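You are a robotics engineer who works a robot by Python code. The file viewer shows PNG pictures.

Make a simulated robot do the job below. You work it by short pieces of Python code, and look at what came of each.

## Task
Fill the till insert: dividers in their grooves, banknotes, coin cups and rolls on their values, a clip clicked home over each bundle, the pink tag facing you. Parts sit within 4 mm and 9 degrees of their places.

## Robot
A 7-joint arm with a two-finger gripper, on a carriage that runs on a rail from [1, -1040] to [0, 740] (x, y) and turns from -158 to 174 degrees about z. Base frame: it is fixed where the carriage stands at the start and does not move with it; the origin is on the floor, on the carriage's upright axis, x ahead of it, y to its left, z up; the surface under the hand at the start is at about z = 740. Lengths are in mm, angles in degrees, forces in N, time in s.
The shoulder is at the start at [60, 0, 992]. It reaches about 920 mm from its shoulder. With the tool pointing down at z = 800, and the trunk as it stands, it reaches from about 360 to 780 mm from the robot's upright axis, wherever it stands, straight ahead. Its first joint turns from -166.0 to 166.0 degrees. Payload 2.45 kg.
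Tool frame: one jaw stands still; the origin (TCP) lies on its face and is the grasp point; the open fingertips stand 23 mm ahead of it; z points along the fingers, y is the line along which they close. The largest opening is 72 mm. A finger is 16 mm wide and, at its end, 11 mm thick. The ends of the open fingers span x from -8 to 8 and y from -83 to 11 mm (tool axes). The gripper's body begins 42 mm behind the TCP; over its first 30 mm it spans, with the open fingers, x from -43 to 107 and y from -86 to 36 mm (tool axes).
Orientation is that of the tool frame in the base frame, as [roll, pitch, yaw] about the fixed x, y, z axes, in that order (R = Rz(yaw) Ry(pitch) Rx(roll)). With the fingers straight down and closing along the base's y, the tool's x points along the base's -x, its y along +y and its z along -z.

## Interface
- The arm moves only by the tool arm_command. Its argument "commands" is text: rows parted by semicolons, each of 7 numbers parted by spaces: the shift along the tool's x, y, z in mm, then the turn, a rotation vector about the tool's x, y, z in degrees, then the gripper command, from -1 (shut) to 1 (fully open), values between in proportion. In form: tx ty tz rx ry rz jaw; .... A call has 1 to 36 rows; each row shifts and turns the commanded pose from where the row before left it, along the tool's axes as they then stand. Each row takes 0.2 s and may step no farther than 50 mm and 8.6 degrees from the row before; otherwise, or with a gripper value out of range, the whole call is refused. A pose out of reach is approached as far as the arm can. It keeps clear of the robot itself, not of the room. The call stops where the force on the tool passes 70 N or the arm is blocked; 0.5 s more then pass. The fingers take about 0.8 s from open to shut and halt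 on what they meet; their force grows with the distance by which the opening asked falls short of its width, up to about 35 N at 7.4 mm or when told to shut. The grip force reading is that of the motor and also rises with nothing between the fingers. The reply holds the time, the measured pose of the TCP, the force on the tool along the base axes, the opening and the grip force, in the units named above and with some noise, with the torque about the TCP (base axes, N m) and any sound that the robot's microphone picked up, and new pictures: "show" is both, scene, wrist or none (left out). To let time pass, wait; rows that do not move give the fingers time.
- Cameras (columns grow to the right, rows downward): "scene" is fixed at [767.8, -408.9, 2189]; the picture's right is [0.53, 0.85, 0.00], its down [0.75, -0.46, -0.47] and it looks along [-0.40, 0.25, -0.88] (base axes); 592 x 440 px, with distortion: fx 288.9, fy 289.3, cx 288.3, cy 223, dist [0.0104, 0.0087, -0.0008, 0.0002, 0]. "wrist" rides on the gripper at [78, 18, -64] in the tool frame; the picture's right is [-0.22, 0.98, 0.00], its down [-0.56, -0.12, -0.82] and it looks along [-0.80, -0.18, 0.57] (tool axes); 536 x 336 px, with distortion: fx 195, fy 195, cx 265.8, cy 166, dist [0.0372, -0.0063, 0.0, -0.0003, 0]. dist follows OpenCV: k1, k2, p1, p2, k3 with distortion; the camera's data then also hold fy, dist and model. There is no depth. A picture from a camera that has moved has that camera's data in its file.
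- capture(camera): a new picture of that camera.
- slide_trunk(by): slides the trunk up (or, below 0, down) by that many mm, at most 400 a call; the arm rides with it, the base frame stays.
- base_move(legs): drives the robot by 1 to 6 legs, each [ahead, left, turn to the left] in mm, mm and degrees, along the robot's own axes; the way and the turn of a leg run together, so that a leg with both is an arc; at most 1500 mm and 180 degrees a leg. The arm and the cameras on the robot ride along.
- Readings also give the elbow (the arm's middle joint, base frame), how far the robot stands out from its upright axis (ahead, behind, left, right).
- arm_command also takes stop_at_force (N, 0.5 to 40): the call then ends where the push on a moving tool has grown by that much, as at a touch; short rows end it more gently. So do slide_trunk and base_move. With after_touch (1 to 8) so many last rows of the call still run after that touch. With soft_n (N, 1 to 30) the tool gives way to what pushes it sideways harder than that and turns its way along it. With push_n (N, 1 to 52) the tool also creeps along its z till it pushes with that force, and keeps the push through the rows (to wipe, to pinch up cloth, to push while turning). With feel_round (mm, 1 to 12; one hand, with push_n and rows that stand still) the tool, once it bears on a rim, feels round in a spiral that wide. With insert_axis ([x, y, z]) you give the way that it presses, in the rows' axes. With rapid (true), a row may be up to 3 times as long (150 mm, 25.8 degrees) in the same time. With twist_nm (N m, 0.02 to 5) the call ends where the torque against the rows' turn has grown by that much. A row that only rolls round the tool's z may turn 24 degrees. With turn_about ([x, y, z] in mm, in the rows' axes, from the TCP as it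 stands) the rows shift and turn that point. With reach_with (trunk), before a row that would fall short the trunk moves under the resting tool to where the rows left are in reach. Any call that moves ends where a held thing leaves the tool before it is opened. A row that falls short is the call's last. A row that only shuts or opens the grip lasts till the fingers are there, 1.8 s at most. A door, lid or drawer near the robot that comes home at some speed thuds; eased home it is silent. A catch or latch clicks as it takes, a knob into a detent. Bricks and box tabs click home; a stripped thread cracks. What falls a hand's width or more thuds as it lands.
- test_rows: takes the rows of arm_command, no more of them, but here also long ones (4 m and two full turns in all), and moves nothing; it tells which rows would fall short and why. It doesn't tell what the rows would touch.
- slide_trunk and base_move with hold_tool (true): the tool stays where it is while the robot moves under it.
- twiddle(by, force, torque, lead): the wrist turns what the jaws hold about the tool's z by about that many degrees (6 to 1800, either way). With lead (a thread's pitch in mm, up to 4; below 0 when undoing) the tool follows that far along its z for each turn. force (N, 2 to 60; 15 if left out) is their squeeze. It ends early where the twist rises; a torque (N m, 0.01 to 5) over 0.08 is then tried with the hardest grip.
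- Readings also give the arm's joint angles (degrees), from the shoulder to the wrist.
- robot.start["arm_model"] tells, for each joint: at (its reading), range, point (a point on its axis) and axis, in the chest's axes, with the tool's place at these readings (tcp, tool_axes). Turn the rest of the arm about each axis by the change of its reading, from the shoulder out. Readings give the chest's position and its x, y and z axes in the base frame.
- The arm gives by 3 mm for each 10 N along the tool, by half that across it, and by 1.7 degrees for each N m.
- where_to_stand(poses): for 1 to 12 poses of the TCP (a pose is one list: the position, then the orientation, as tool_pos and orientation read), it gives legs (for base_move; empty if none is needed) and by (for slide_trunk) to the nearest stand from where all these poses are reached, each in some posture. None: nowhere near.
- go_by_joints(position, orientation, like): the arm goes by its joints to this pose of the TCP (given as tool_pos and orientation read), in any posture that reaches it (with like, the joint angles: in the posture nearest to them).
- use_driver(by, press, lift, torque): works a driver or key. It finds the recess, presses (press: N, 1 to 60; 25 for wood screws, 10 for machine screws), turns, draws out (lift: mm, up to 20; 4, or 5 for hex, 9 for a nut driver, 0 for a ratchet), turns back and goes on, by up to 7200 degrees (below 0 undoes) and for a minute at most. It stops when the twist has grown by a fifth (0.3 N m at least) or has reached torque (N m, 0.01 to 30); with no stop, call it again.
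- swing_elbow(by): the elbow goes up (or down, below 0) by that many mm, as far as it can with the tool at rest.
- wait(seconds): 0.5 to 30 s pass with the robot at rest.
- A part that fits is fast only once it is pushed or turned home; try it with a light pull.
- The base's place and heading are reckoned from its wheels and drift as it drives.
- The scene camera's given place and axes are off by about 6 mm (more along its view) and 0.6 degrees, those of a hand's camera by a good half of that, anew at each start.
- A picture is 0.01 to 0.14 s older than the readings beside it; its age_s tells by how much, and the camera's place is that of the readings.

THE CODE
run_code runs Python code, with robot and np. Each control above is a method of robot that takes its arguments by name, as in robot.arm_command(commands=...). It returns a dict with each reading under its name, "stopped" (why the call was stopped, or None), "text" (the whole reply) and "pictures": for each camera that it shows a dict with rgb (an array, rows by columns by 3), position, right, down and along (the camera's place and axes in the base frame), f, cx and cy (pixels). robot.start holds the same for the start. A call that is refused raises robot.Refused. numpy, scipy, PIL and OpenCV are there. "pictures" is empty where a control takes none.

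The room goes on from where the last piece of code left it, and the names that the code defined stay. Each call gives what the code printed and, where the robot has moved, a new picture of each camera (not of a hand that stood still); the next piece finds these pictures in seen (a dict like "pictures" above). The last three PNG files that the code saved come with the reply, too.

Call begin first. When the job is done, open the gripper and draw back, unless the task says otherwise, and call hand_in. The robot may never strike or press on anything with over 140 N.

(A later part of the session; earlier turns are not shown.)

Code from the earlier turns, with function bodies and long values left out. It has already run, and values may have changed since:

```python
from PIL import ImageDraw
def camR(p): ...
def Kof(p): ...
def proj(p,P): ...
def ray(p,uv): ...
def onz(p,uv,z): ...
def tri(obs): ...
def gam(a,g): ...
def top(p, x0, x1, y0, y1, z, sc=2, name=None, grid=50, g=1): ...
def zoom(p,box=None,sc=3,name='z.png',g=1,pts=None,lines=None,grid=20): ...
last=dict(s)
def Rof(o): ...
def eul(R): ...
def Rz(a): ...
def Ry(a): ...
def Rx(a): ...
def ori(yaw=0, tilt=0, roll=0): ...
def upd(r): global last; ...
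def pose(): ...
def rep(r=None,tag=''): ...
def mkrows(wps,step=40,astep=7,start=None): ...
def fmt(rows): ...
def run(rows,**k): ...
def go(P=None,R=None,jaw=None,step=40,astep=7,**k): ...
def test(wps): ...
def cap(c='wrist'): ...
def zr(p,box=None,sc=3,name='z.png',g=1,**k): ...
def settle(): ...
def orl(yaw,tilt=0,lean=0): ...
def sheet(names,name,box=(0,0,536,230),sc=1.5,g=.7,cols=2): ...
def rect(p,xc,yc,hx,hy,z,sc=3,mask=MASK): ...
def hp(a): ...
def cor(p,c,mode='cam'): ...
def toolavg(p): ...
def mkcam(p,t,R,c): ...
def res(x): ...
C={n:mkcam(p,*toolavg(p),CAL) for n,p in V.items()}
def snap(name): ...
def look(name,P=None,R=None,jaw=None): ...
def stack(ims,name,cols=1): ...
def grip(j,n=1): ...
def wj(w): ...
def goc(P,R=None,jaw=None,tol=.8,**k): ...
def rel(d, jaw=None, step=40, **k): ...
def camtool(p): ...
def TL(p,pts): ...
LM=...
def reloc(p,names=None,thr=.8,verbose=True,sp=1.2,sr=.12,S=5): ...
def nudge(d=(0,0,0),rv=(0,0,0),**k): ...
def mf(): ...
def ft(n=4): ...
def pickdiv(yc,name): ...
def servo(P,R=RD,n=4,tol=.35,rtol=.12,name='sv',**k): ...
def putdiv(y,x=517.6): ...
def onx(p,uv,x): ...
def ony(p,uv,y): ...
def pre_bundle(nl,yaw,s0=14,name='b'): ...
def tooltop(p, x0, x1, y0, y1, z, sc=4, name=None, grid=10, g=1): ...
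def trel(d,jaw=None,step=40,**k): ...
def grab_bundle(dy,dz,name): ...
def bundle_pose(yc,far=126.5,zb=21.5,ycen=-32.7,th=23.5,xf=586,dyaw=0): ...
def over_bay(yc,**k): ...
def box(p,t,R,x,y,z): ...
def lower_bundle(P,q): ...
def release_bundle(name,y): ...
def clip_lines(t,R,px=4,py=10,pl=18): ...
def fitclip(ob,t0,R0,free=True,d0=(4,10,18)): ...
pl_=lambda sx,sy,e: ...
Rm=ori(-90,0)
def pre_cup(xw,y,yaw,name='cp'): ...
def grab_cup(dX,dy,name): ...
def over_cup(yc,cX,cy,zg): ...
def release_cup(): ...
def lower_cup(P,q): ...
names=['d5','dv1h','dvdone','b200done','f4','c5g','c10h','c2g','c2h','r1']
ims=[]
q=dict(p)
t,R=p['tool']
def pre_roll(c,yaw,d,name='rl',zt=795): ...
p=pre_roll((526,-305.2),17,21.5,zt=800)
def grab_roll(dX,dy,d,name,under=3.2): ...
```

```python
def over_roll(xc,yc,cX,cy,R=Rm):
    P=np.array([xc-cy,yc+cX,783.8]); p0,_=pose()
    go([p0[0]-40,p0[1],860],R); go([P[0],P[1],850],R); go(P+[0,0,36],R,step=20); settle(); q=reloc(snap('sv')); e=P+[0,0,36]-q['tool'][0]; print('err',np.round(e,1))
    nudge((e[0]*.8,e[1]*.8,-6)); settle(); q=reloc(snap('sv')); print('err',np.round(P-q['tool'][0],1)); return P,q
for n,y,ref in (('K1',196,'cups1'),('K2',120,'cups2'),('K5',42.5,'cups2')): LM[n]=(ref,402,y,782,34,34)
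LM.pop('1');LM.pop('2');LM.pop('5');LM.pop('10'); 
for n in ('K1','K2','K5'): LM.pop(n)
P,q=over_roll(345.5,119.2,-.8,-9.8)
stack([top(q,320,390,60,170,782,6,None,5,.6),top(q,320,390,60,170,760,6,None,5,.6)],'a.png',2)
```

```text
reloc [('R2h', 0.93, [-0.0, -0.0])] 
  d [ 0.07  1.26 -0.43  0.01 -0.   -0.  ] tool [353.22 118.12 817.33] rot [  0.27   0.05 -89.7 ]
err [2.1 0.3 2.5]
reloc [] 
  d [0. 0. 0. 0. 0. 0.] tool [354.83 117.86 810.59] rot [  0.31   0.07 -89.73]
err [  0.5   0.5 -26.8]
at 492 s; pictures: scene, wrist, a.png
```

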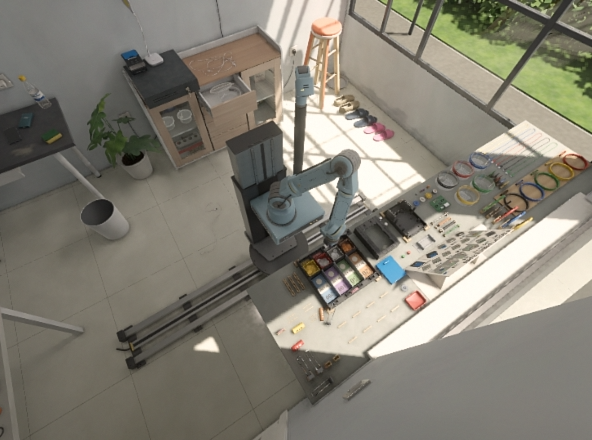

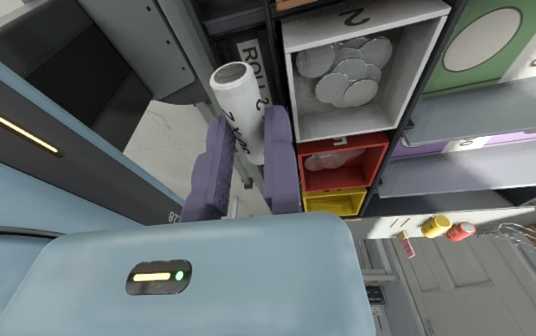

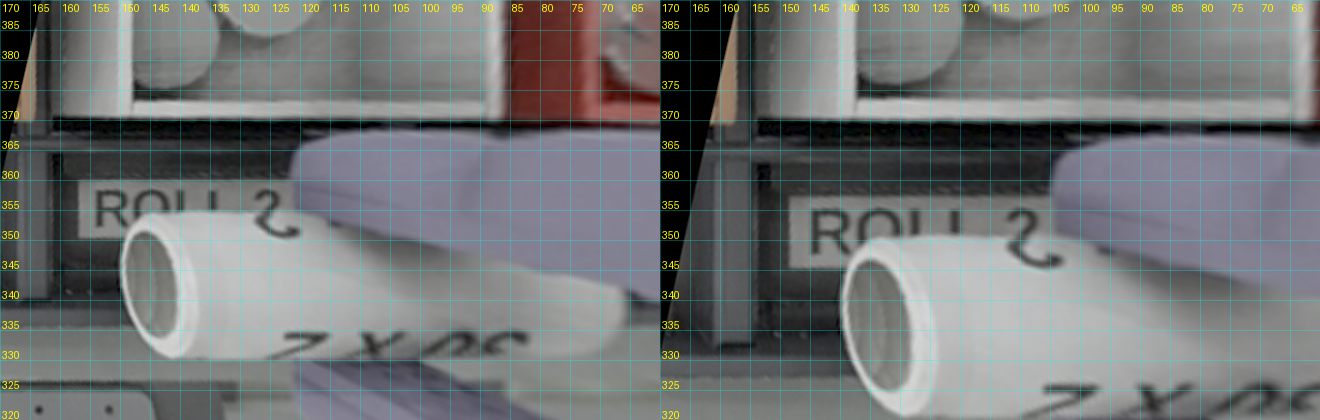

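```python
def drop_roll(P,q,d,name,y):
    dz=P[2]-q['tool'][0][2]
    r=rel([0,0,dz+4],step=3,stop_at_force=3)
    if r['stopped']: ft(1); return False
    r=rel([0,0,-7],step=1,stop_at_force=2.5); ft(1); print(np.round(snap('sv')['tool'][0],1))
    grip(wj(d+5)); settle(); rep(); p=snap(name); rel([0,0,30],step=10); rel([0,0,35]); return True
drop_roll(P,q,21,'r2rel',119)
p=reloc(look('r2done',[372,125,840],ori(-90,20),jaw=1))
stack([top(C['r2rel'],320,390,60,170,758,6,None,5,.6),top(p,320,390,60,170,758,6,None,5,.6)],'a.png',2)
```

```text
STOPPED stopped in row 7: the force on the tool changed by as much as was asked; the commanded pose now lies on the row's line, as far along as the tool got
  pos [355.2, 117.2, 785.1] F [ 0.4  0.3 -0.9] T [-0.04  0.03 -0.03]
[354.8 116.8 784.2]
 t 498.1 pos [355.1, 117.2, 785.1] ori [179.8, -0.2, 90.2] F [-0.3, -0.2, 0.1] T [-0.02, 0.02, 0.02] w 25.8 gf 0.1 stop None
   >> mean force: [-0.03, 0.21, -0.01]
   >> joints allow a turn about the tool's z of: [160.0, -360.0]
r2done t 501.2 pos [372.4, 125.3, 838.6] ori [-179.8, -19.9, 89.7] F [0.5, 0.0, 0.1] T [-0.06, 0.0, 0.04] w 71.7 gf 0.0 stop None
   >> mean force: [-0.32, 0.37, -0.13]
   >> joints allow a turn about the tool's z of: [170.0, -340.0]
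reloc [] 
  d [0. 0. 0. 0. 0. 0.] tool [371.58 126.2  836.88] rot [ 15.51  15.69 -89.24]
at 501 s; pictures: scene, wrist, a.png
```

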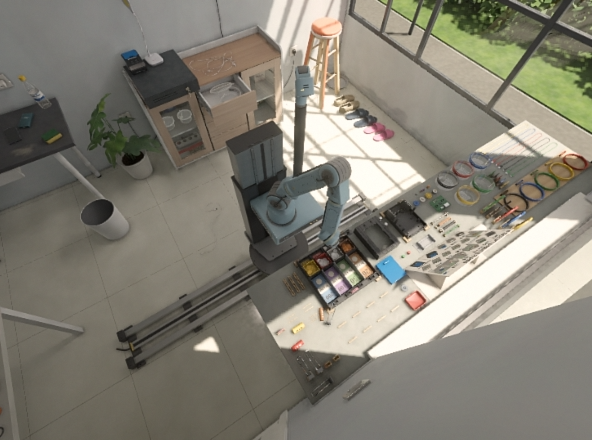

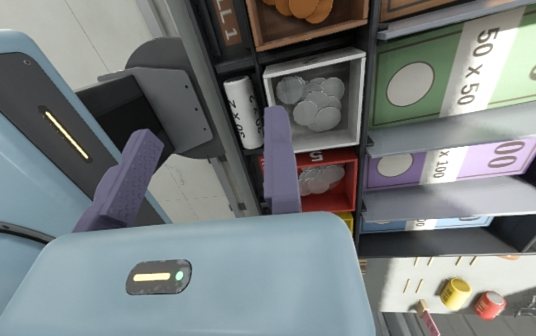

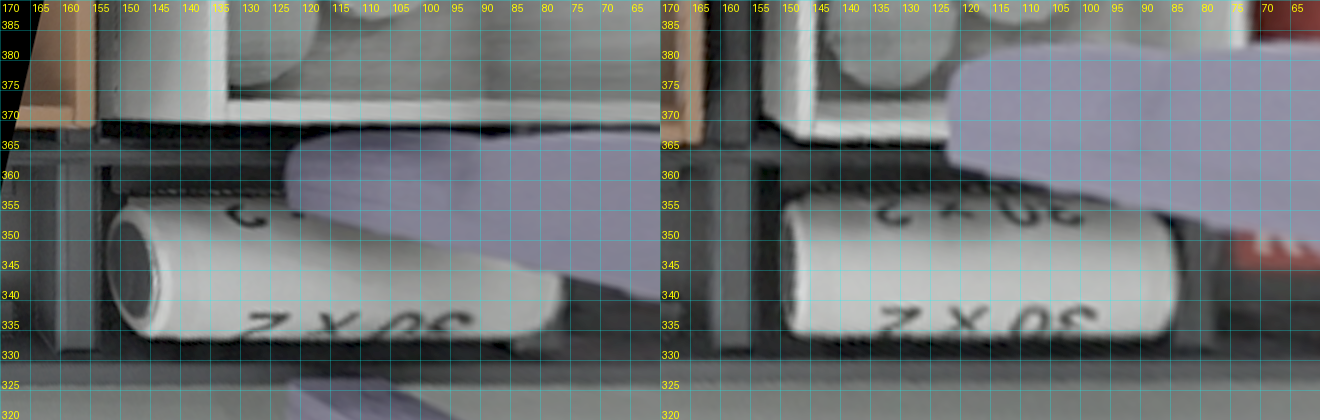

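```python
go([450,0,860],Rm); p=pre_roll((605.5,-248),0,25.5,zt=800)
```

```text
[ 618.9 -248.3  799.1]
at 506 s; pictures: scene, wrist, a.png
```

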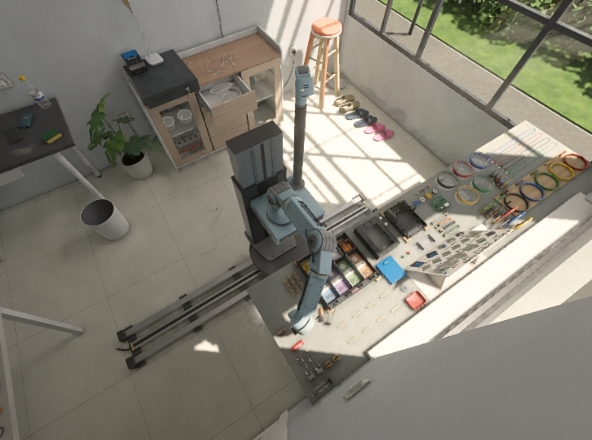

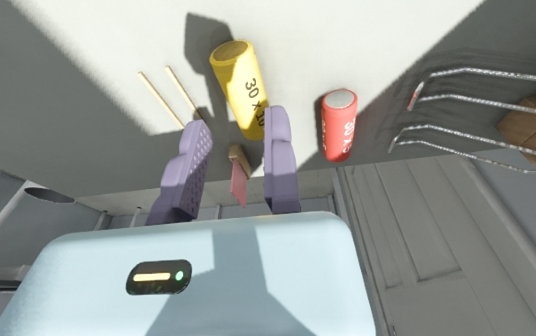

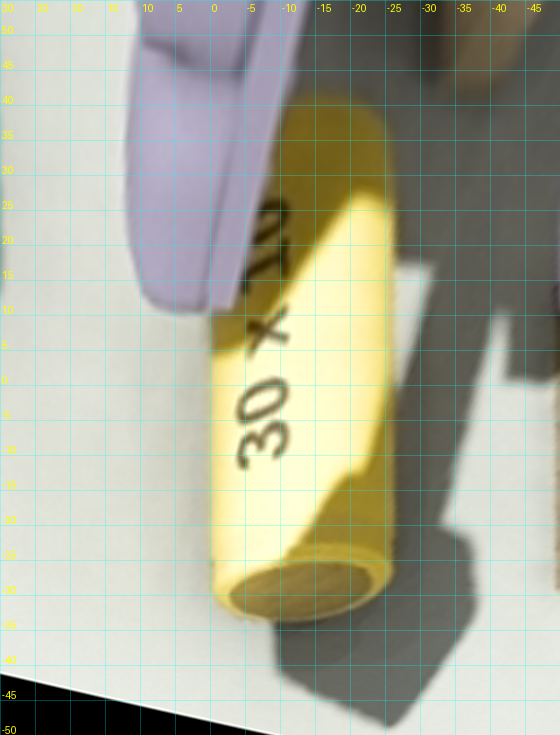

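```python
trel([0,2.2,0]); zg=grab_roll(0,-3.2,25.4,'r10')
if zg:
    P,q=over_roll(343.2,-34,0,-11.9)
    stack([top(q,320,390,-90,20,782,6,None,5,.6),top(q,320,390,-90,20,760,6,None,5,.6)],'b.png',2)
```

```text
z 773.145492603889 772.5
  pos [619.1, -249.5, 772.5] F [-1.5  0.6  0. ] T [0.01 0.04 0.02]
grip z 771.4064553103833 w 24.0
  pos [616.8, -249.8, 851.7] F [ 0.1  0.2 -2. ] T [ 0.02 -0.03  0.  ]
reloc [('R10h', 0.93, [-0.0, -0.0])] 
  d [-0.41  0.68 -0.21  0.01  0.    0.  ] tool [351.94 -33.77 819.49] rot [ -0.19   0.12 -90.33]
err [ 3.2 -0.2  0.3]
reloc [] 
  d [0. 0. 0. 0. 0. 0.] tool [354.74 -34.32 812.9 ] rot [ -0.23   0.16 -90.37]
err [  0.4   0.3 -29.1]
at 519 s; pictures: scene, wrist, a.png, b.png
```

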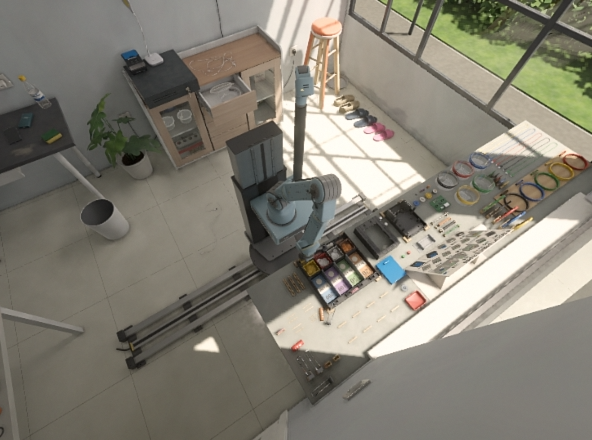

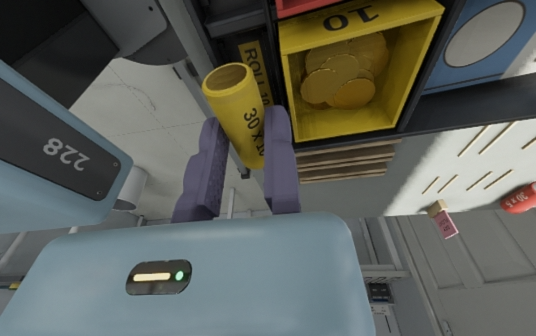

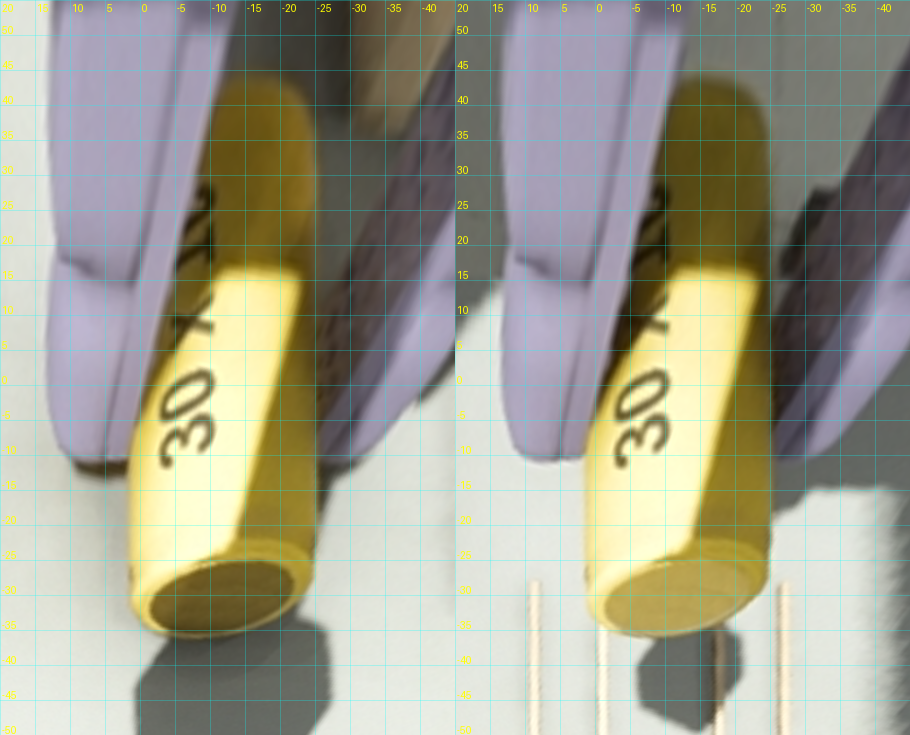

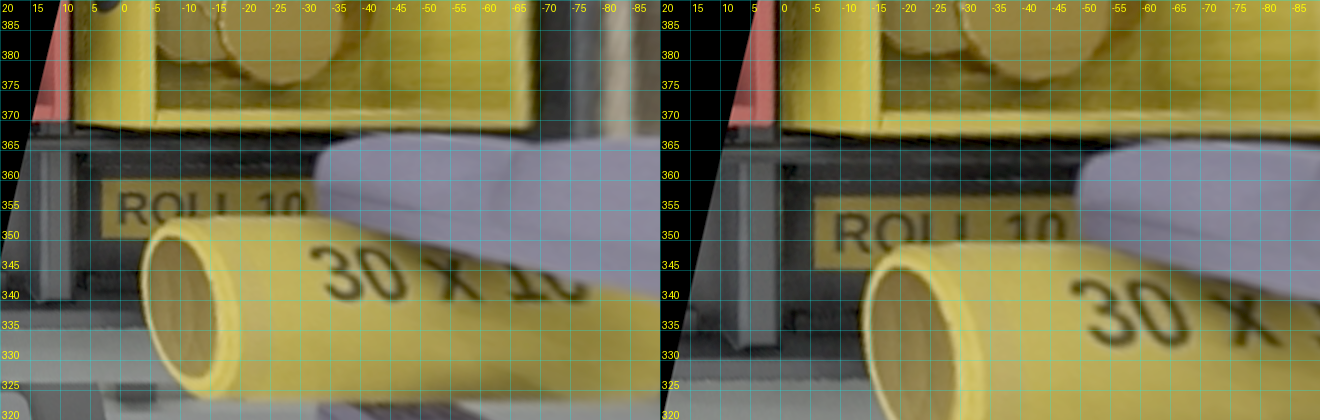

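```python
ok=drop_roll(P,q,25,'r10rel',-34)
if ok:
    p=reloc(look('r10done',[385,-28,840],ori(-90,20)))
    stack([top(C['r10rel'],320,390,-90,20,760,6,None,5,.6),top(p,320,390,-90,20,760,6,None,5,.6)],'a.png',2)
```

```text
STOPPED stopped in row 4: the force on the tool changed by as much as was asked; the commanded pose now lies on the row's line, as far along as the tool got
  pos [356.8, -34.7, 785.8] F [ 0.1 -0.1 -2.4] T [-0.01 -0.05 -0.01]
[355.7 -34.2 784.9]
 t 524.0 pos [355.3, -34.5, 784.8] ori [-180.0, 0.2, 89.5] F [1.8, -0.8, 0.2] T [0.0, -0.06, 0.06] w 30.1 gf 0.2 stop None
   >> mean force: [2.99, -1.09, -0.13]
   >> joints allow a turn about the tool's z of: [250.0, -150.0]
r10done t 527.2 pos [384.2, -26.6, 839.7] ori [-179.9, -20.3, 90.0] F [-0.2, -0.1, -0.1] T [0.01, 0.0, 0.0] w 30.1 gf 0.0 stop None
   >> mean force: [0.19, 0.21, 0.27]
   >> joints allow a turn about the tool's z of: [250.0, -300.0]
reloc [] 
  d [0. 0. 0. 0. 0. 0.] tool [383.54 -26.63 839.09] rot [ 15.87  15.93 -88.99]
at 527 s; pictures: scene, wrist, a.png
```

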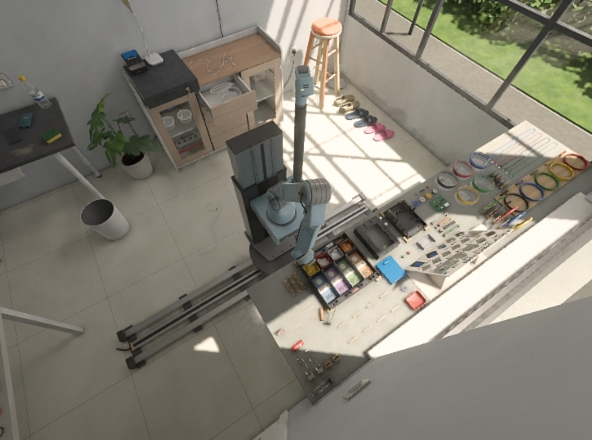

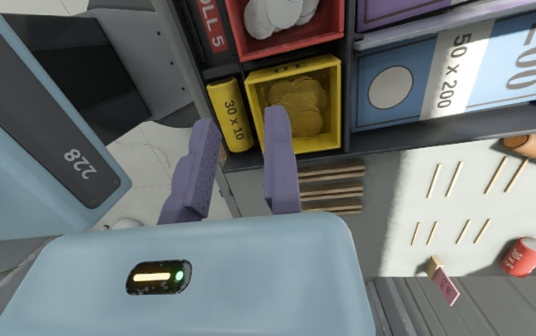

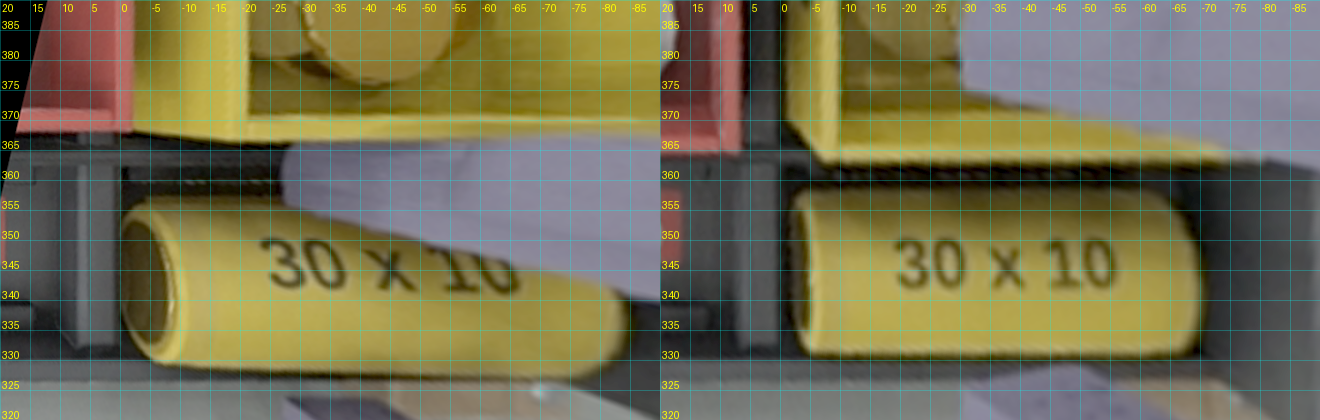

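```python
go([480,-100,860],Rm); p=pre_roll((665.5,-293),2,24.5,zt=800)
```

```text
[ 681.3 -292.4  799.1]
at 532 s; pictures: scene, wrist, a.png
```

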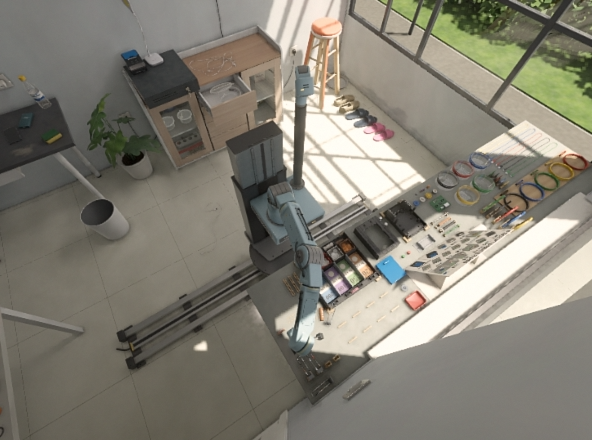

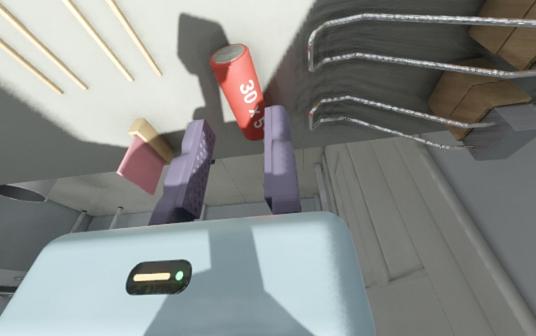

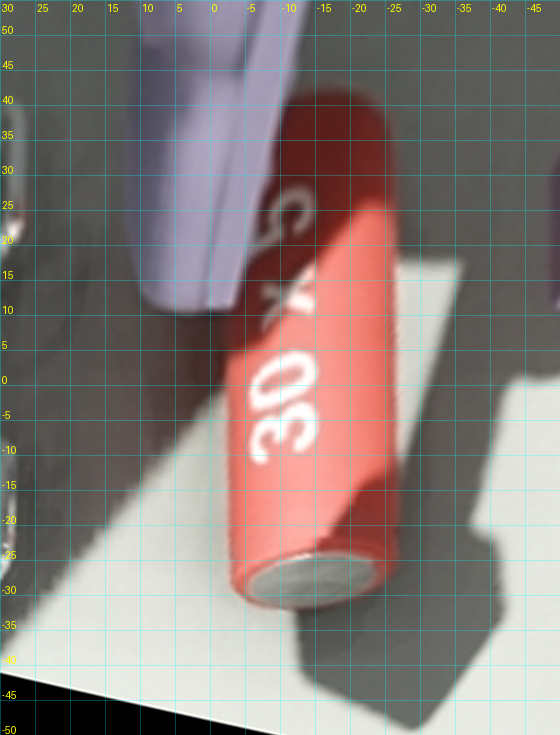

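```python
zg=grab_roll(1.2,-3.0,23.6,'r5')
if zg:
    P,q=over_roll(344.5,42.8,0,-10.9)
    stack([top(q,320,390,-10,100,782,6,None,5,.6),top(q,320,390,-10,100,760,6,None,5,.6)],'b.png',2)
```

```text
z 772.2225080468911 771.5999999999999
  pos [677.9, -294.0, 773.6] F [-0.5 -0.2  0.4] T [-0.02  0.    0.  ]
grip z 772.5084443746437 w 22.1
  pos [679.5, -295.0, 850.8] F [-0.1  0.1 -1.3] T [ 0.02 -0.03  0.01]
reloc [('R5h', 0.89, [-0.0, -0.0])] 
  d [ 0.1   0.73 -0.32  0.01 -0.   -0.  ] tool [355.84  44.13 818.75] rot [ -0.15   0.25 -89.9 ]
err [-0.4 -1.3  1. ]
reloc [('R5h', 0.85, [-0.0, -0.0])] 
  d [-0.05  0.18 -0.07  0.    0.   -0.  ] tool [356.18  43.37 814.39] rot [ -0.16   0.19 -89.87]
err [ -0.8  -0.6 -30.6]
at 546 s; pictures: scene, wrist, a.png, b.png
```

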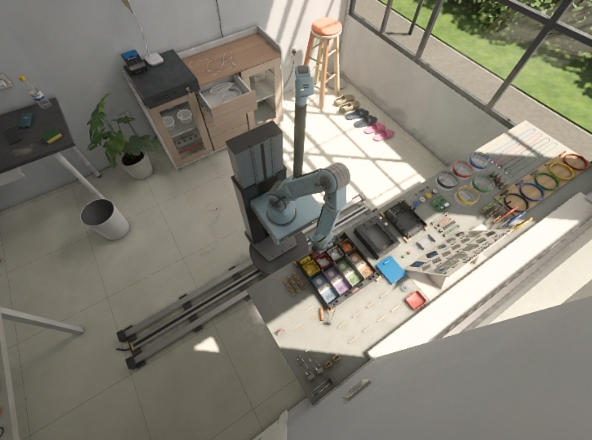

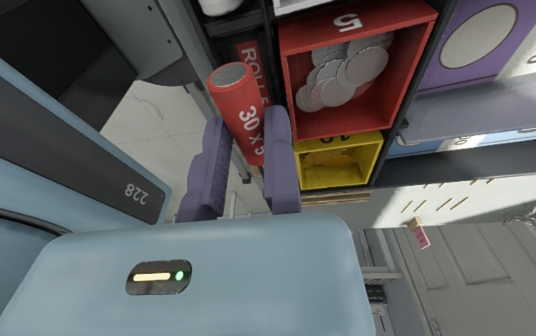

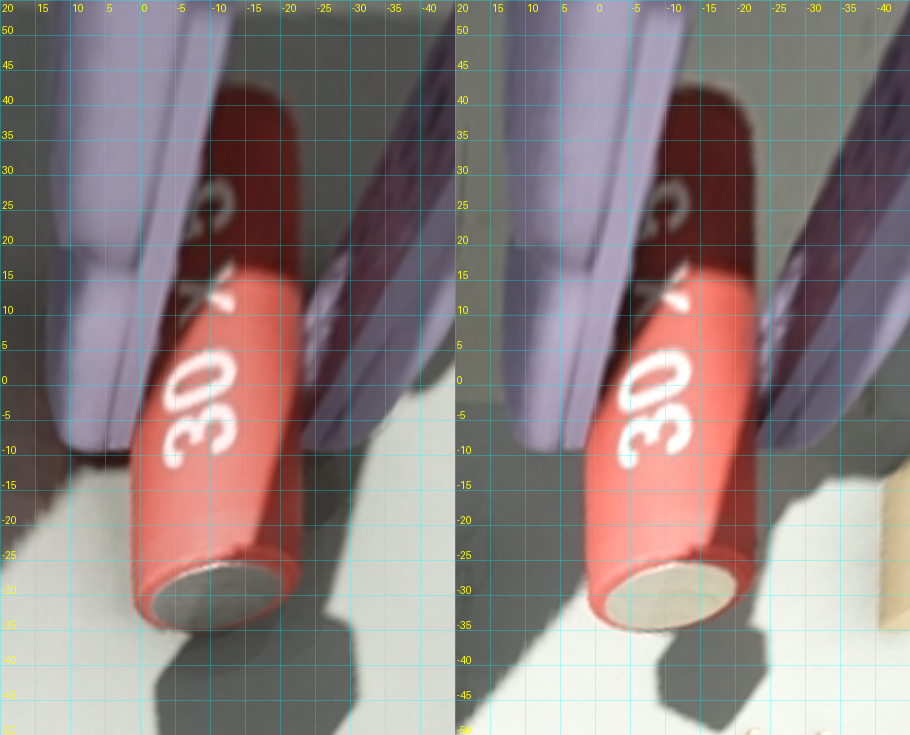

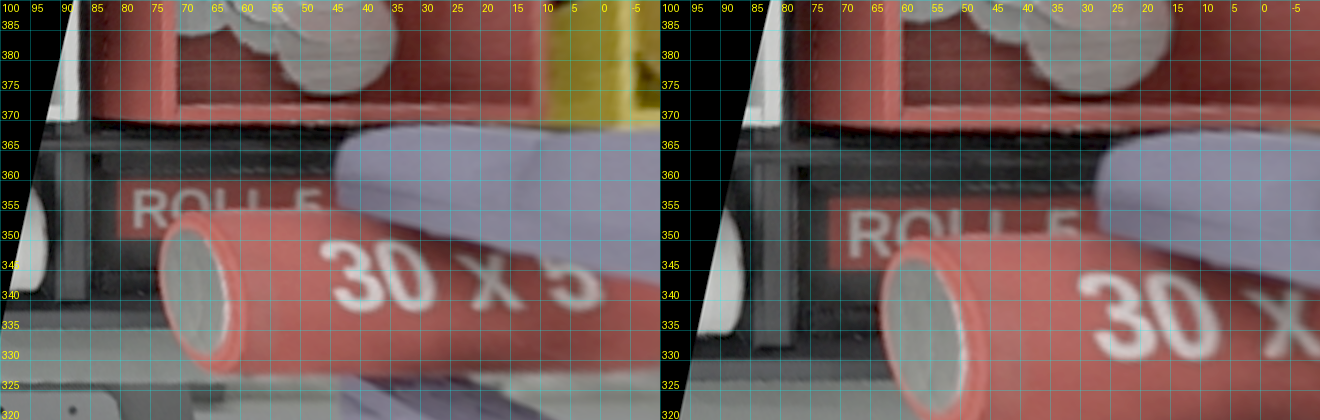

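```python
nudge((-.9,-.6,-1)); settle(); q=snap('sv')
ok=drop_roll(P,q,23.5,'r5rel',43)
if ok:
    p=reloc(look('r5done',[385,48,840],ori(-90,20)))
    stack([top(C['r5rel'],320,390,-10,100,760,6,None,5,.6),top(p,320,390,-10,100,760,6,None,5,.6)],'b.png',2)
    go([520,-60,870],ori(-50,0)); p=pre_roll((613-4.3,-118.5+2.5),60,19.3,zt=815)
```

```text
STOPPED stopped in row 5: the force on the tool changed by as much as was asked; the commanded pose now lies on the row's line, as far along as the tool got
  pos [355.6, 41.1, 786.3] F [-0.4  0.2 -1.7] T [ 0.02 -0.02 -0.01]
[355.6  41.4 785.3]
 t 552.9 pos [355.5, 43.4, 786.4] ori [-179.9, 0.0, 90.1] F [1.0, 1.3, -0.4] T [-0.02, -0.02, 0.02] w 28.1 gf 0.1 stop None
   >> mean force: [1.47, -0.22, 0.09]
   >> joints allow a turn about the tool's z of: [240.0, -170.0]
r5done t 556.1 pos [384.7, 48.0, 838.2] ori [180.0, -19.9, 90.1] F [0.5, -0.1, -0.4] T [0.0, -0.01, 0.0] w 28.1 gf 0.2 stop None
   >> mean force: [0.24, -0.13, 0.02]
   >> joints allow a turn about the tool's z of: [240.0, -320.0]
reloc [] 
  d [0. 0. 0. 0. 0. 0.] tool [383.94  47.62 838.32] rot [ 15.63  15.62 -88.9 ]
[ 613.7 -105.2  813.4]
at 560 s; pictures: scene, wrist, b.png, a.png
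```

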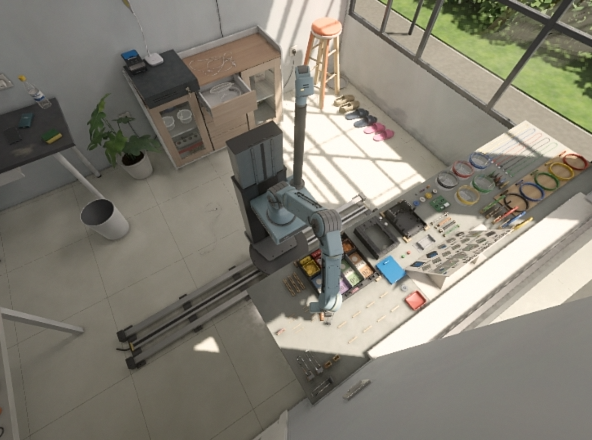

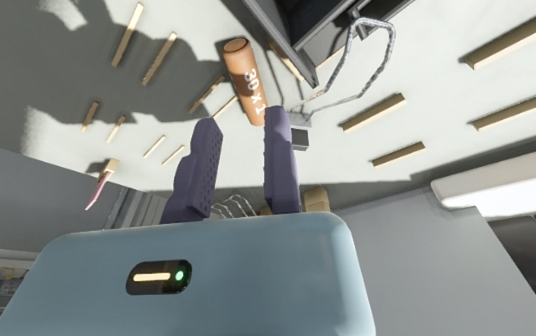

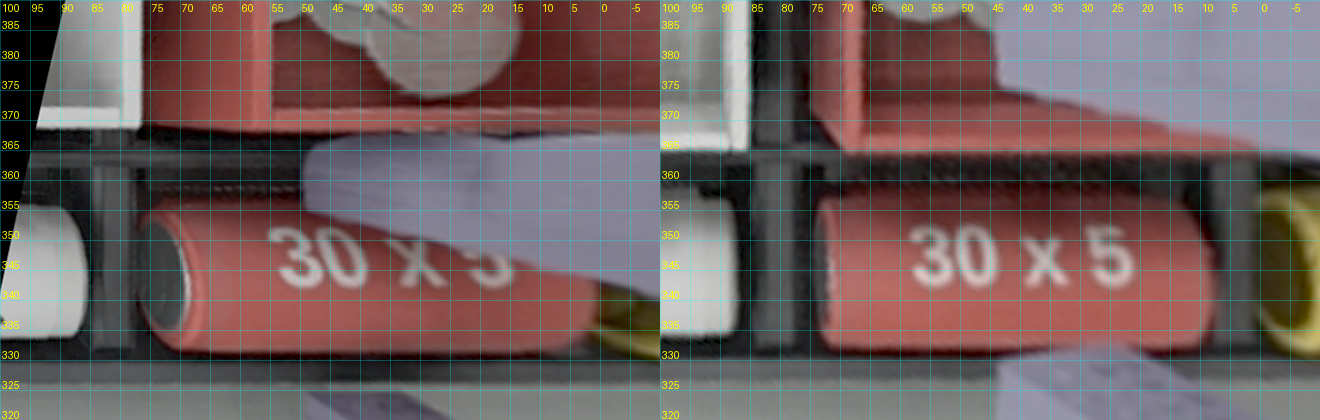

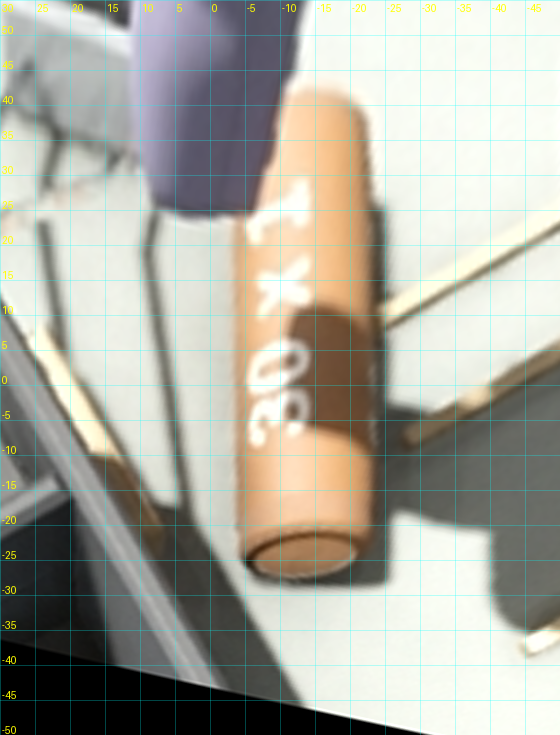

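```python
trel([0,-1.5,0]); zg=grab_roll(2.5,-2.4,19.2,'r1')
if zg:
    P,q=over_roll(346,195.8,2.3,-8.8)
    stack([top(q,320,390,140,250,782,6,None,5,.6),top(q,320,390,140,250,760,6,None,5,.6)],'b.png',2)
```

```text
z 772.5935476075599 769.4
  pos [613.7, -108.2, 771.0] F [-0.6 -0.6  0.2] T [-0.02  0.    0.  ]
grip z 770.2167886148766 w 18.1
  pos [615.5, -107.6, 852.6] F [ 0.  -0.2 -1.6] T [ 0.   -0.02  0.04]
reloc [('R1h', 0.86, [-0.0, 0.0])] 
  d [-0.17 -0.12  0.08 -0.    0.    0.  ] tool [354.06 198.28 819.88] rot [  0.07  -0.25 -89.83]
err [ 0.7 -0.2 -0.1]
reloc [] 
  d [0. 0. 0. 0. 0. 0.] tool [355.39 198.   814.64] rot [  0.04  -0.21 -89.83]
err [ -0.6   0.1 -30.8]
at 577 s; pictures: scene, wrist, a.png, b.png
```

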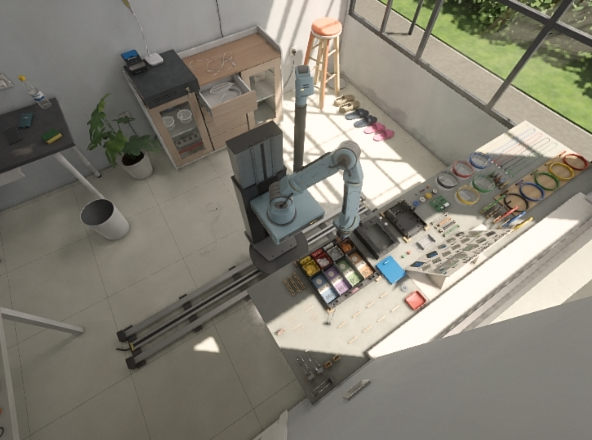

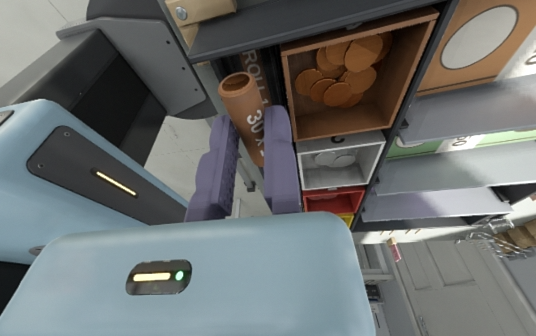

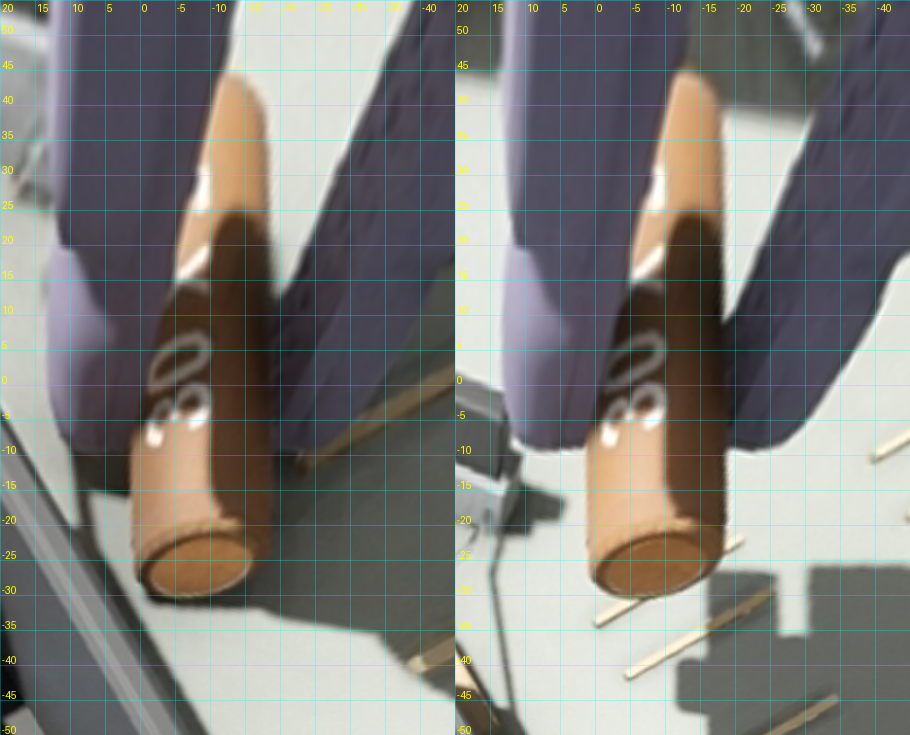

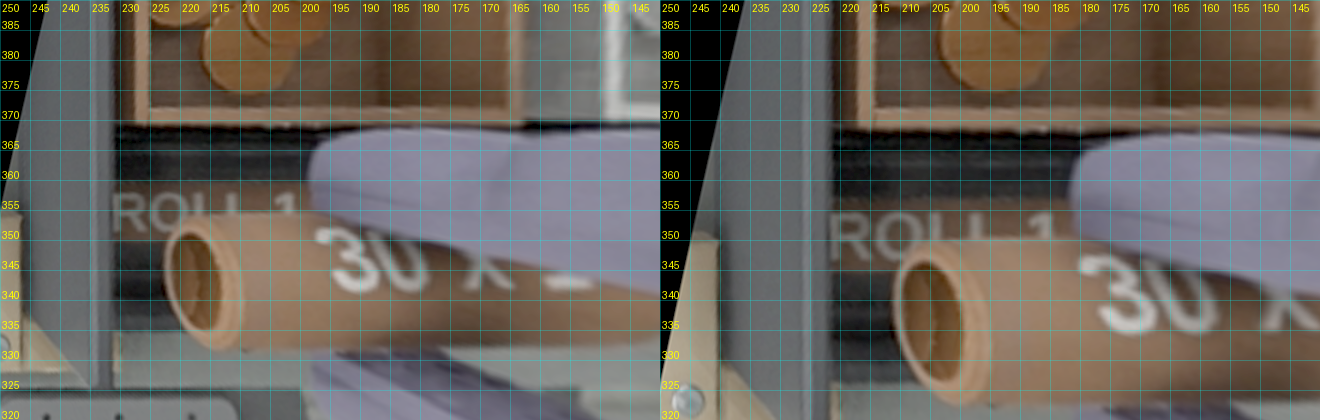

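```python
nudge((-.5,1.2,-1)); settle(); q=snap('sv')
ok=drop_roll(P,q,19.2,'r1rel',196)
if ok:
    go([400,150,880],ori(-45,15),jaw=1)
    look('rolls1',[385,130,865],ori(0,38)); look('rolls2',[385,-10,865],ori(0,38))
    stack([top(C[n],315,450,-85,245,759,4,None,10,.6) for n in ['rolls1','rolls2']],'a.png',1)
```

```text
STOPPED stopped in row 5: the force on the tool changed by as much as was asked; the commanded pose now lies on the row's line, as far along as the tool got
  pos [355.5, 199.5, 786.1] F [-0.  -0.2  0.2] T [-0.02  0.02  0.01]
[355.6 200.2 785. ]
 t 582.8 pos [355.5, 199.5, 786.1] ori [179.9, 0.1, 90.1] F [0.1, -0.5, -0.2] T [0.04, -0.03, 0.0] w 24.2 gf 0.0 stop None
   >> mean force: [-0.24, -0.25, 0.43]
   >> joints allow a turn about the tool's z of: [140.0, -360.0]
rolls1 t 588.7 pos [386.2, 128.9, 864.4] ori [179.7, -37.9, 179.8] F [-0.3, 0.2, -0.7] T [0.0, -0.03, 0.04] w 71.7 gf 0.0 stop None
   >> mean force: [-0.11, -0.02, -0.03]
   >> joints allow a turn about the tool's z of: [300.0, -210.0]
rolls2 t 590.4 pos [383.5, -10.4, 862.1] ori [-180.0, -38.1, 180.0] F [-1.0, 0.0, -0.1] T [0.0, 0.0, 0.02] w 71.7 gf 0.0 stop None
   >> mean force: [0.16, -0.21, -0.5]
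   >> joints allow a turn about the tool's z of: [330.0, -190.0]
at 590 s; pictures: scene, wrist, a.png
```

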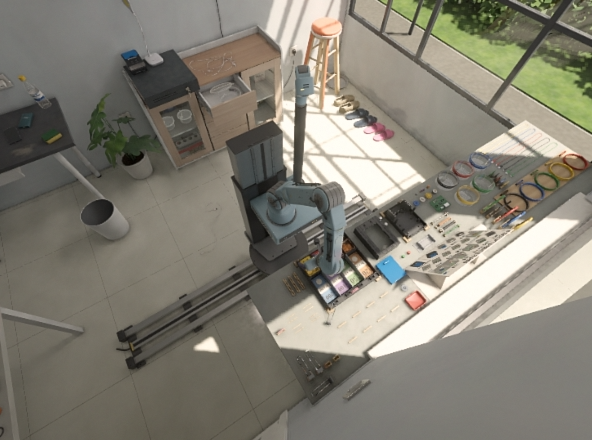

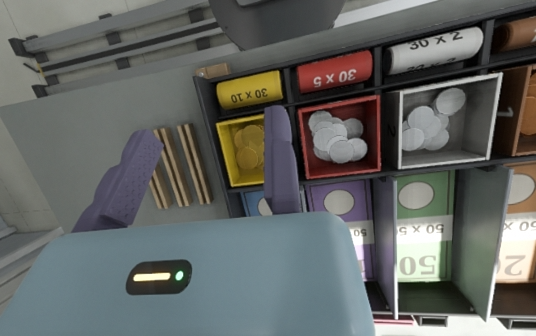

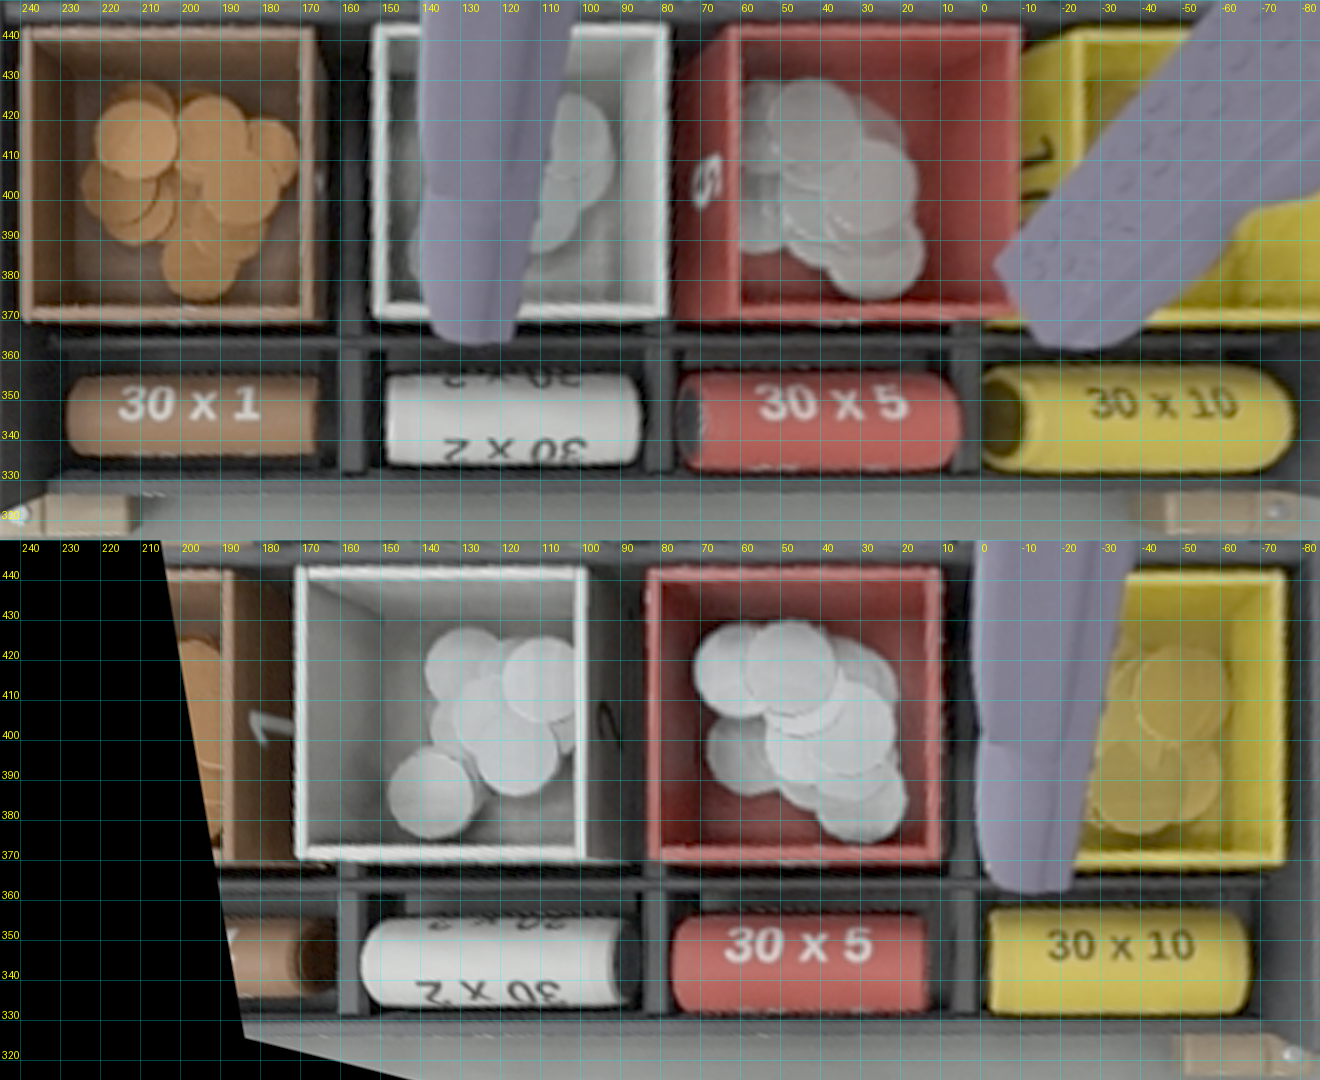

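```python
C['b100done']=reloc(C['b100done'],names=[]) if False else C['b100done']
LM={}
LM['s1']=('d',607.7,196,783,8,14); LM['s2']=('c',607.7,119.5,783,8,14); LM['s3']=('c',607.7,42.5,783,8,14); LM['pk']=('c',612,81,783,6,22)
go([520,60,880],ori(0,25))
p=look('sk1',[610,150,845],ori(0,22)); p2=look('sk2',[610,0,845],ori(0,22))
for n in('sk1','sk2'): C[n]=reloc(C[n],thr=.7)
stack([top(C[n],585,630,-85,245,783,4.5,None,5,.7) for n in ['sk1','sk2']],'a.png')
go([560,-50,920],ori(0,0))
r=upd(robot.base_move(legs=[[0,-250,0]])); rep(); print(r['robot x, y, heading'])
```

```text
sk1 t 593.6 pos [609.8, 151.7, 846.9] ori [-179.7, -21.8, 179.6] F [-0.8, -0.1, -0.1] T [-0.01, 0.02, 0.0] w 71.7 gf 0.2 stop None
   >> mean force: [-0.08, 0.02, 0.33]
   >> joints allow a turn about the tool's z of: [270.0, -180.0]
sk2 t 595.4 pos [611.6, 0.1, 844.8] ori [179.9, -22.3, -179.7] F [0.2, -0.5, -0.1] T [-0.02, -0.03, 0.02] w 71.7 gf 0.0 stop None
   >> mean force: [0.23, -0.06, -0.27]
   >> joints allow a turn about the tool's z of: [290.0, -170.0]
reloc [('s1', 0.82, [0.0, 0.0])] 
  d [ 0.13  0.52  0.12  0.01 -0.   -0.  ] tool [609.04 151.62 847.43] rot [-0.17 21.76 -0.27]
reloc [('s2', 0.93, [0.1, -0.0]), ('s3', 0.84, [0.1, 0.1]), ('pk', 0.96, [-0.1, -0.1])] 
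  d [ 0.48 -0.26  0.24  0.   -0.    0.01] tool [610.98  -0.38 844.29] rot [ 0.06 22.25  0.31]
 t 598.7 pos [558.6, -298.8, 919.6] ori [180.0, 0.4, -180.0] F [0.2, -0.9, 0.0] T [0.0, -0.01, 0.02] w 71.7 gf 0.1 stop None
[0.5, -247.8, -0.1]
at 599 s; pictures: scene, wrist, a.png
```

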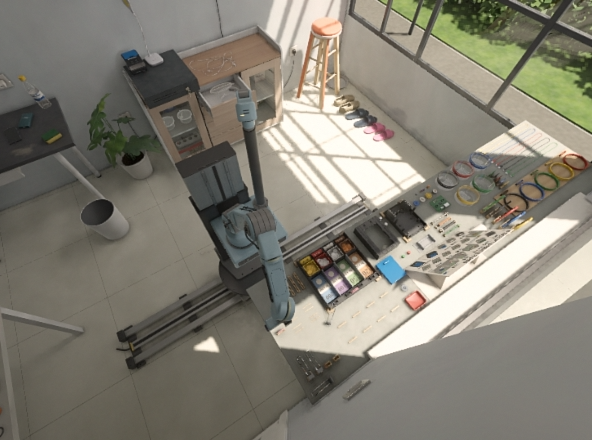

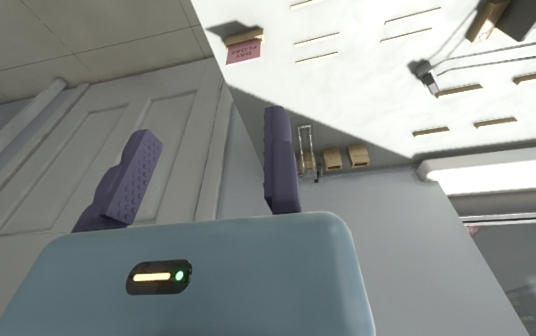

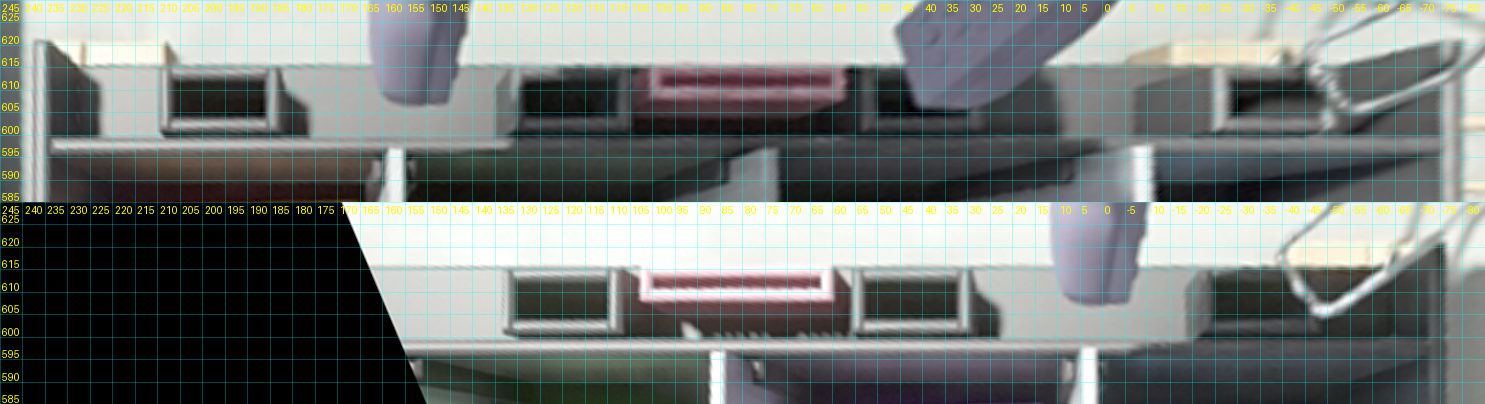

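```python
RL=ori(0,-13)
print(test([([740,-255,860],RL),([799.5,-255,830],RL),([799.5,-255,804.7],RL)]))
go([740,-255,860],RL,jaw=wj(33)); p0=look('A0',[770,-250,845],RL); p=look('A1',[799.5,-254.7,826],RL)
LA=clip_lines(np.array([803.7,-270.5,794.7]),np.eye(3),3.6,9.7,16.6)+clip_lines(np.array([803.7,-316,794.7]),np.eye(3),3.6,9.7,16.6)
stack([zoom(q,(130,20,330,200),3.8,None,g=.7,lines=l) for q in (p0,p) for l in (None,LA)],'a.png',2)
```

```text
every row is in reach
A0 t 601.6 pos [768.3, -250.7, 844.8] ori [-179.8, 13.2, 179.7] F [0.4, -0.7, -0.7] T [-0.02, 0.01, -0.01] w 32.7 gf 0.0 stop None
   >> mean force: [0.2, -0.27, -0.27]
   >> joints allow a turn about the tool's z of: [230.0, -180.0]
A1 t 602.7 pos [800.3, -254.7, 826.4] ori [180.0, 12.9, -179.9] F [0.7, -0.4, 0.0] T [0.03, -0.01, -0.02] w 32.7 gf 0.0 stop None
   >> mean force: [0.06, -0.28, -0.06]
   >> joints allow a turn about the tool's z of: [220.0, -170.0]
at 603 s; pictures: scene, wrist, a.png
```

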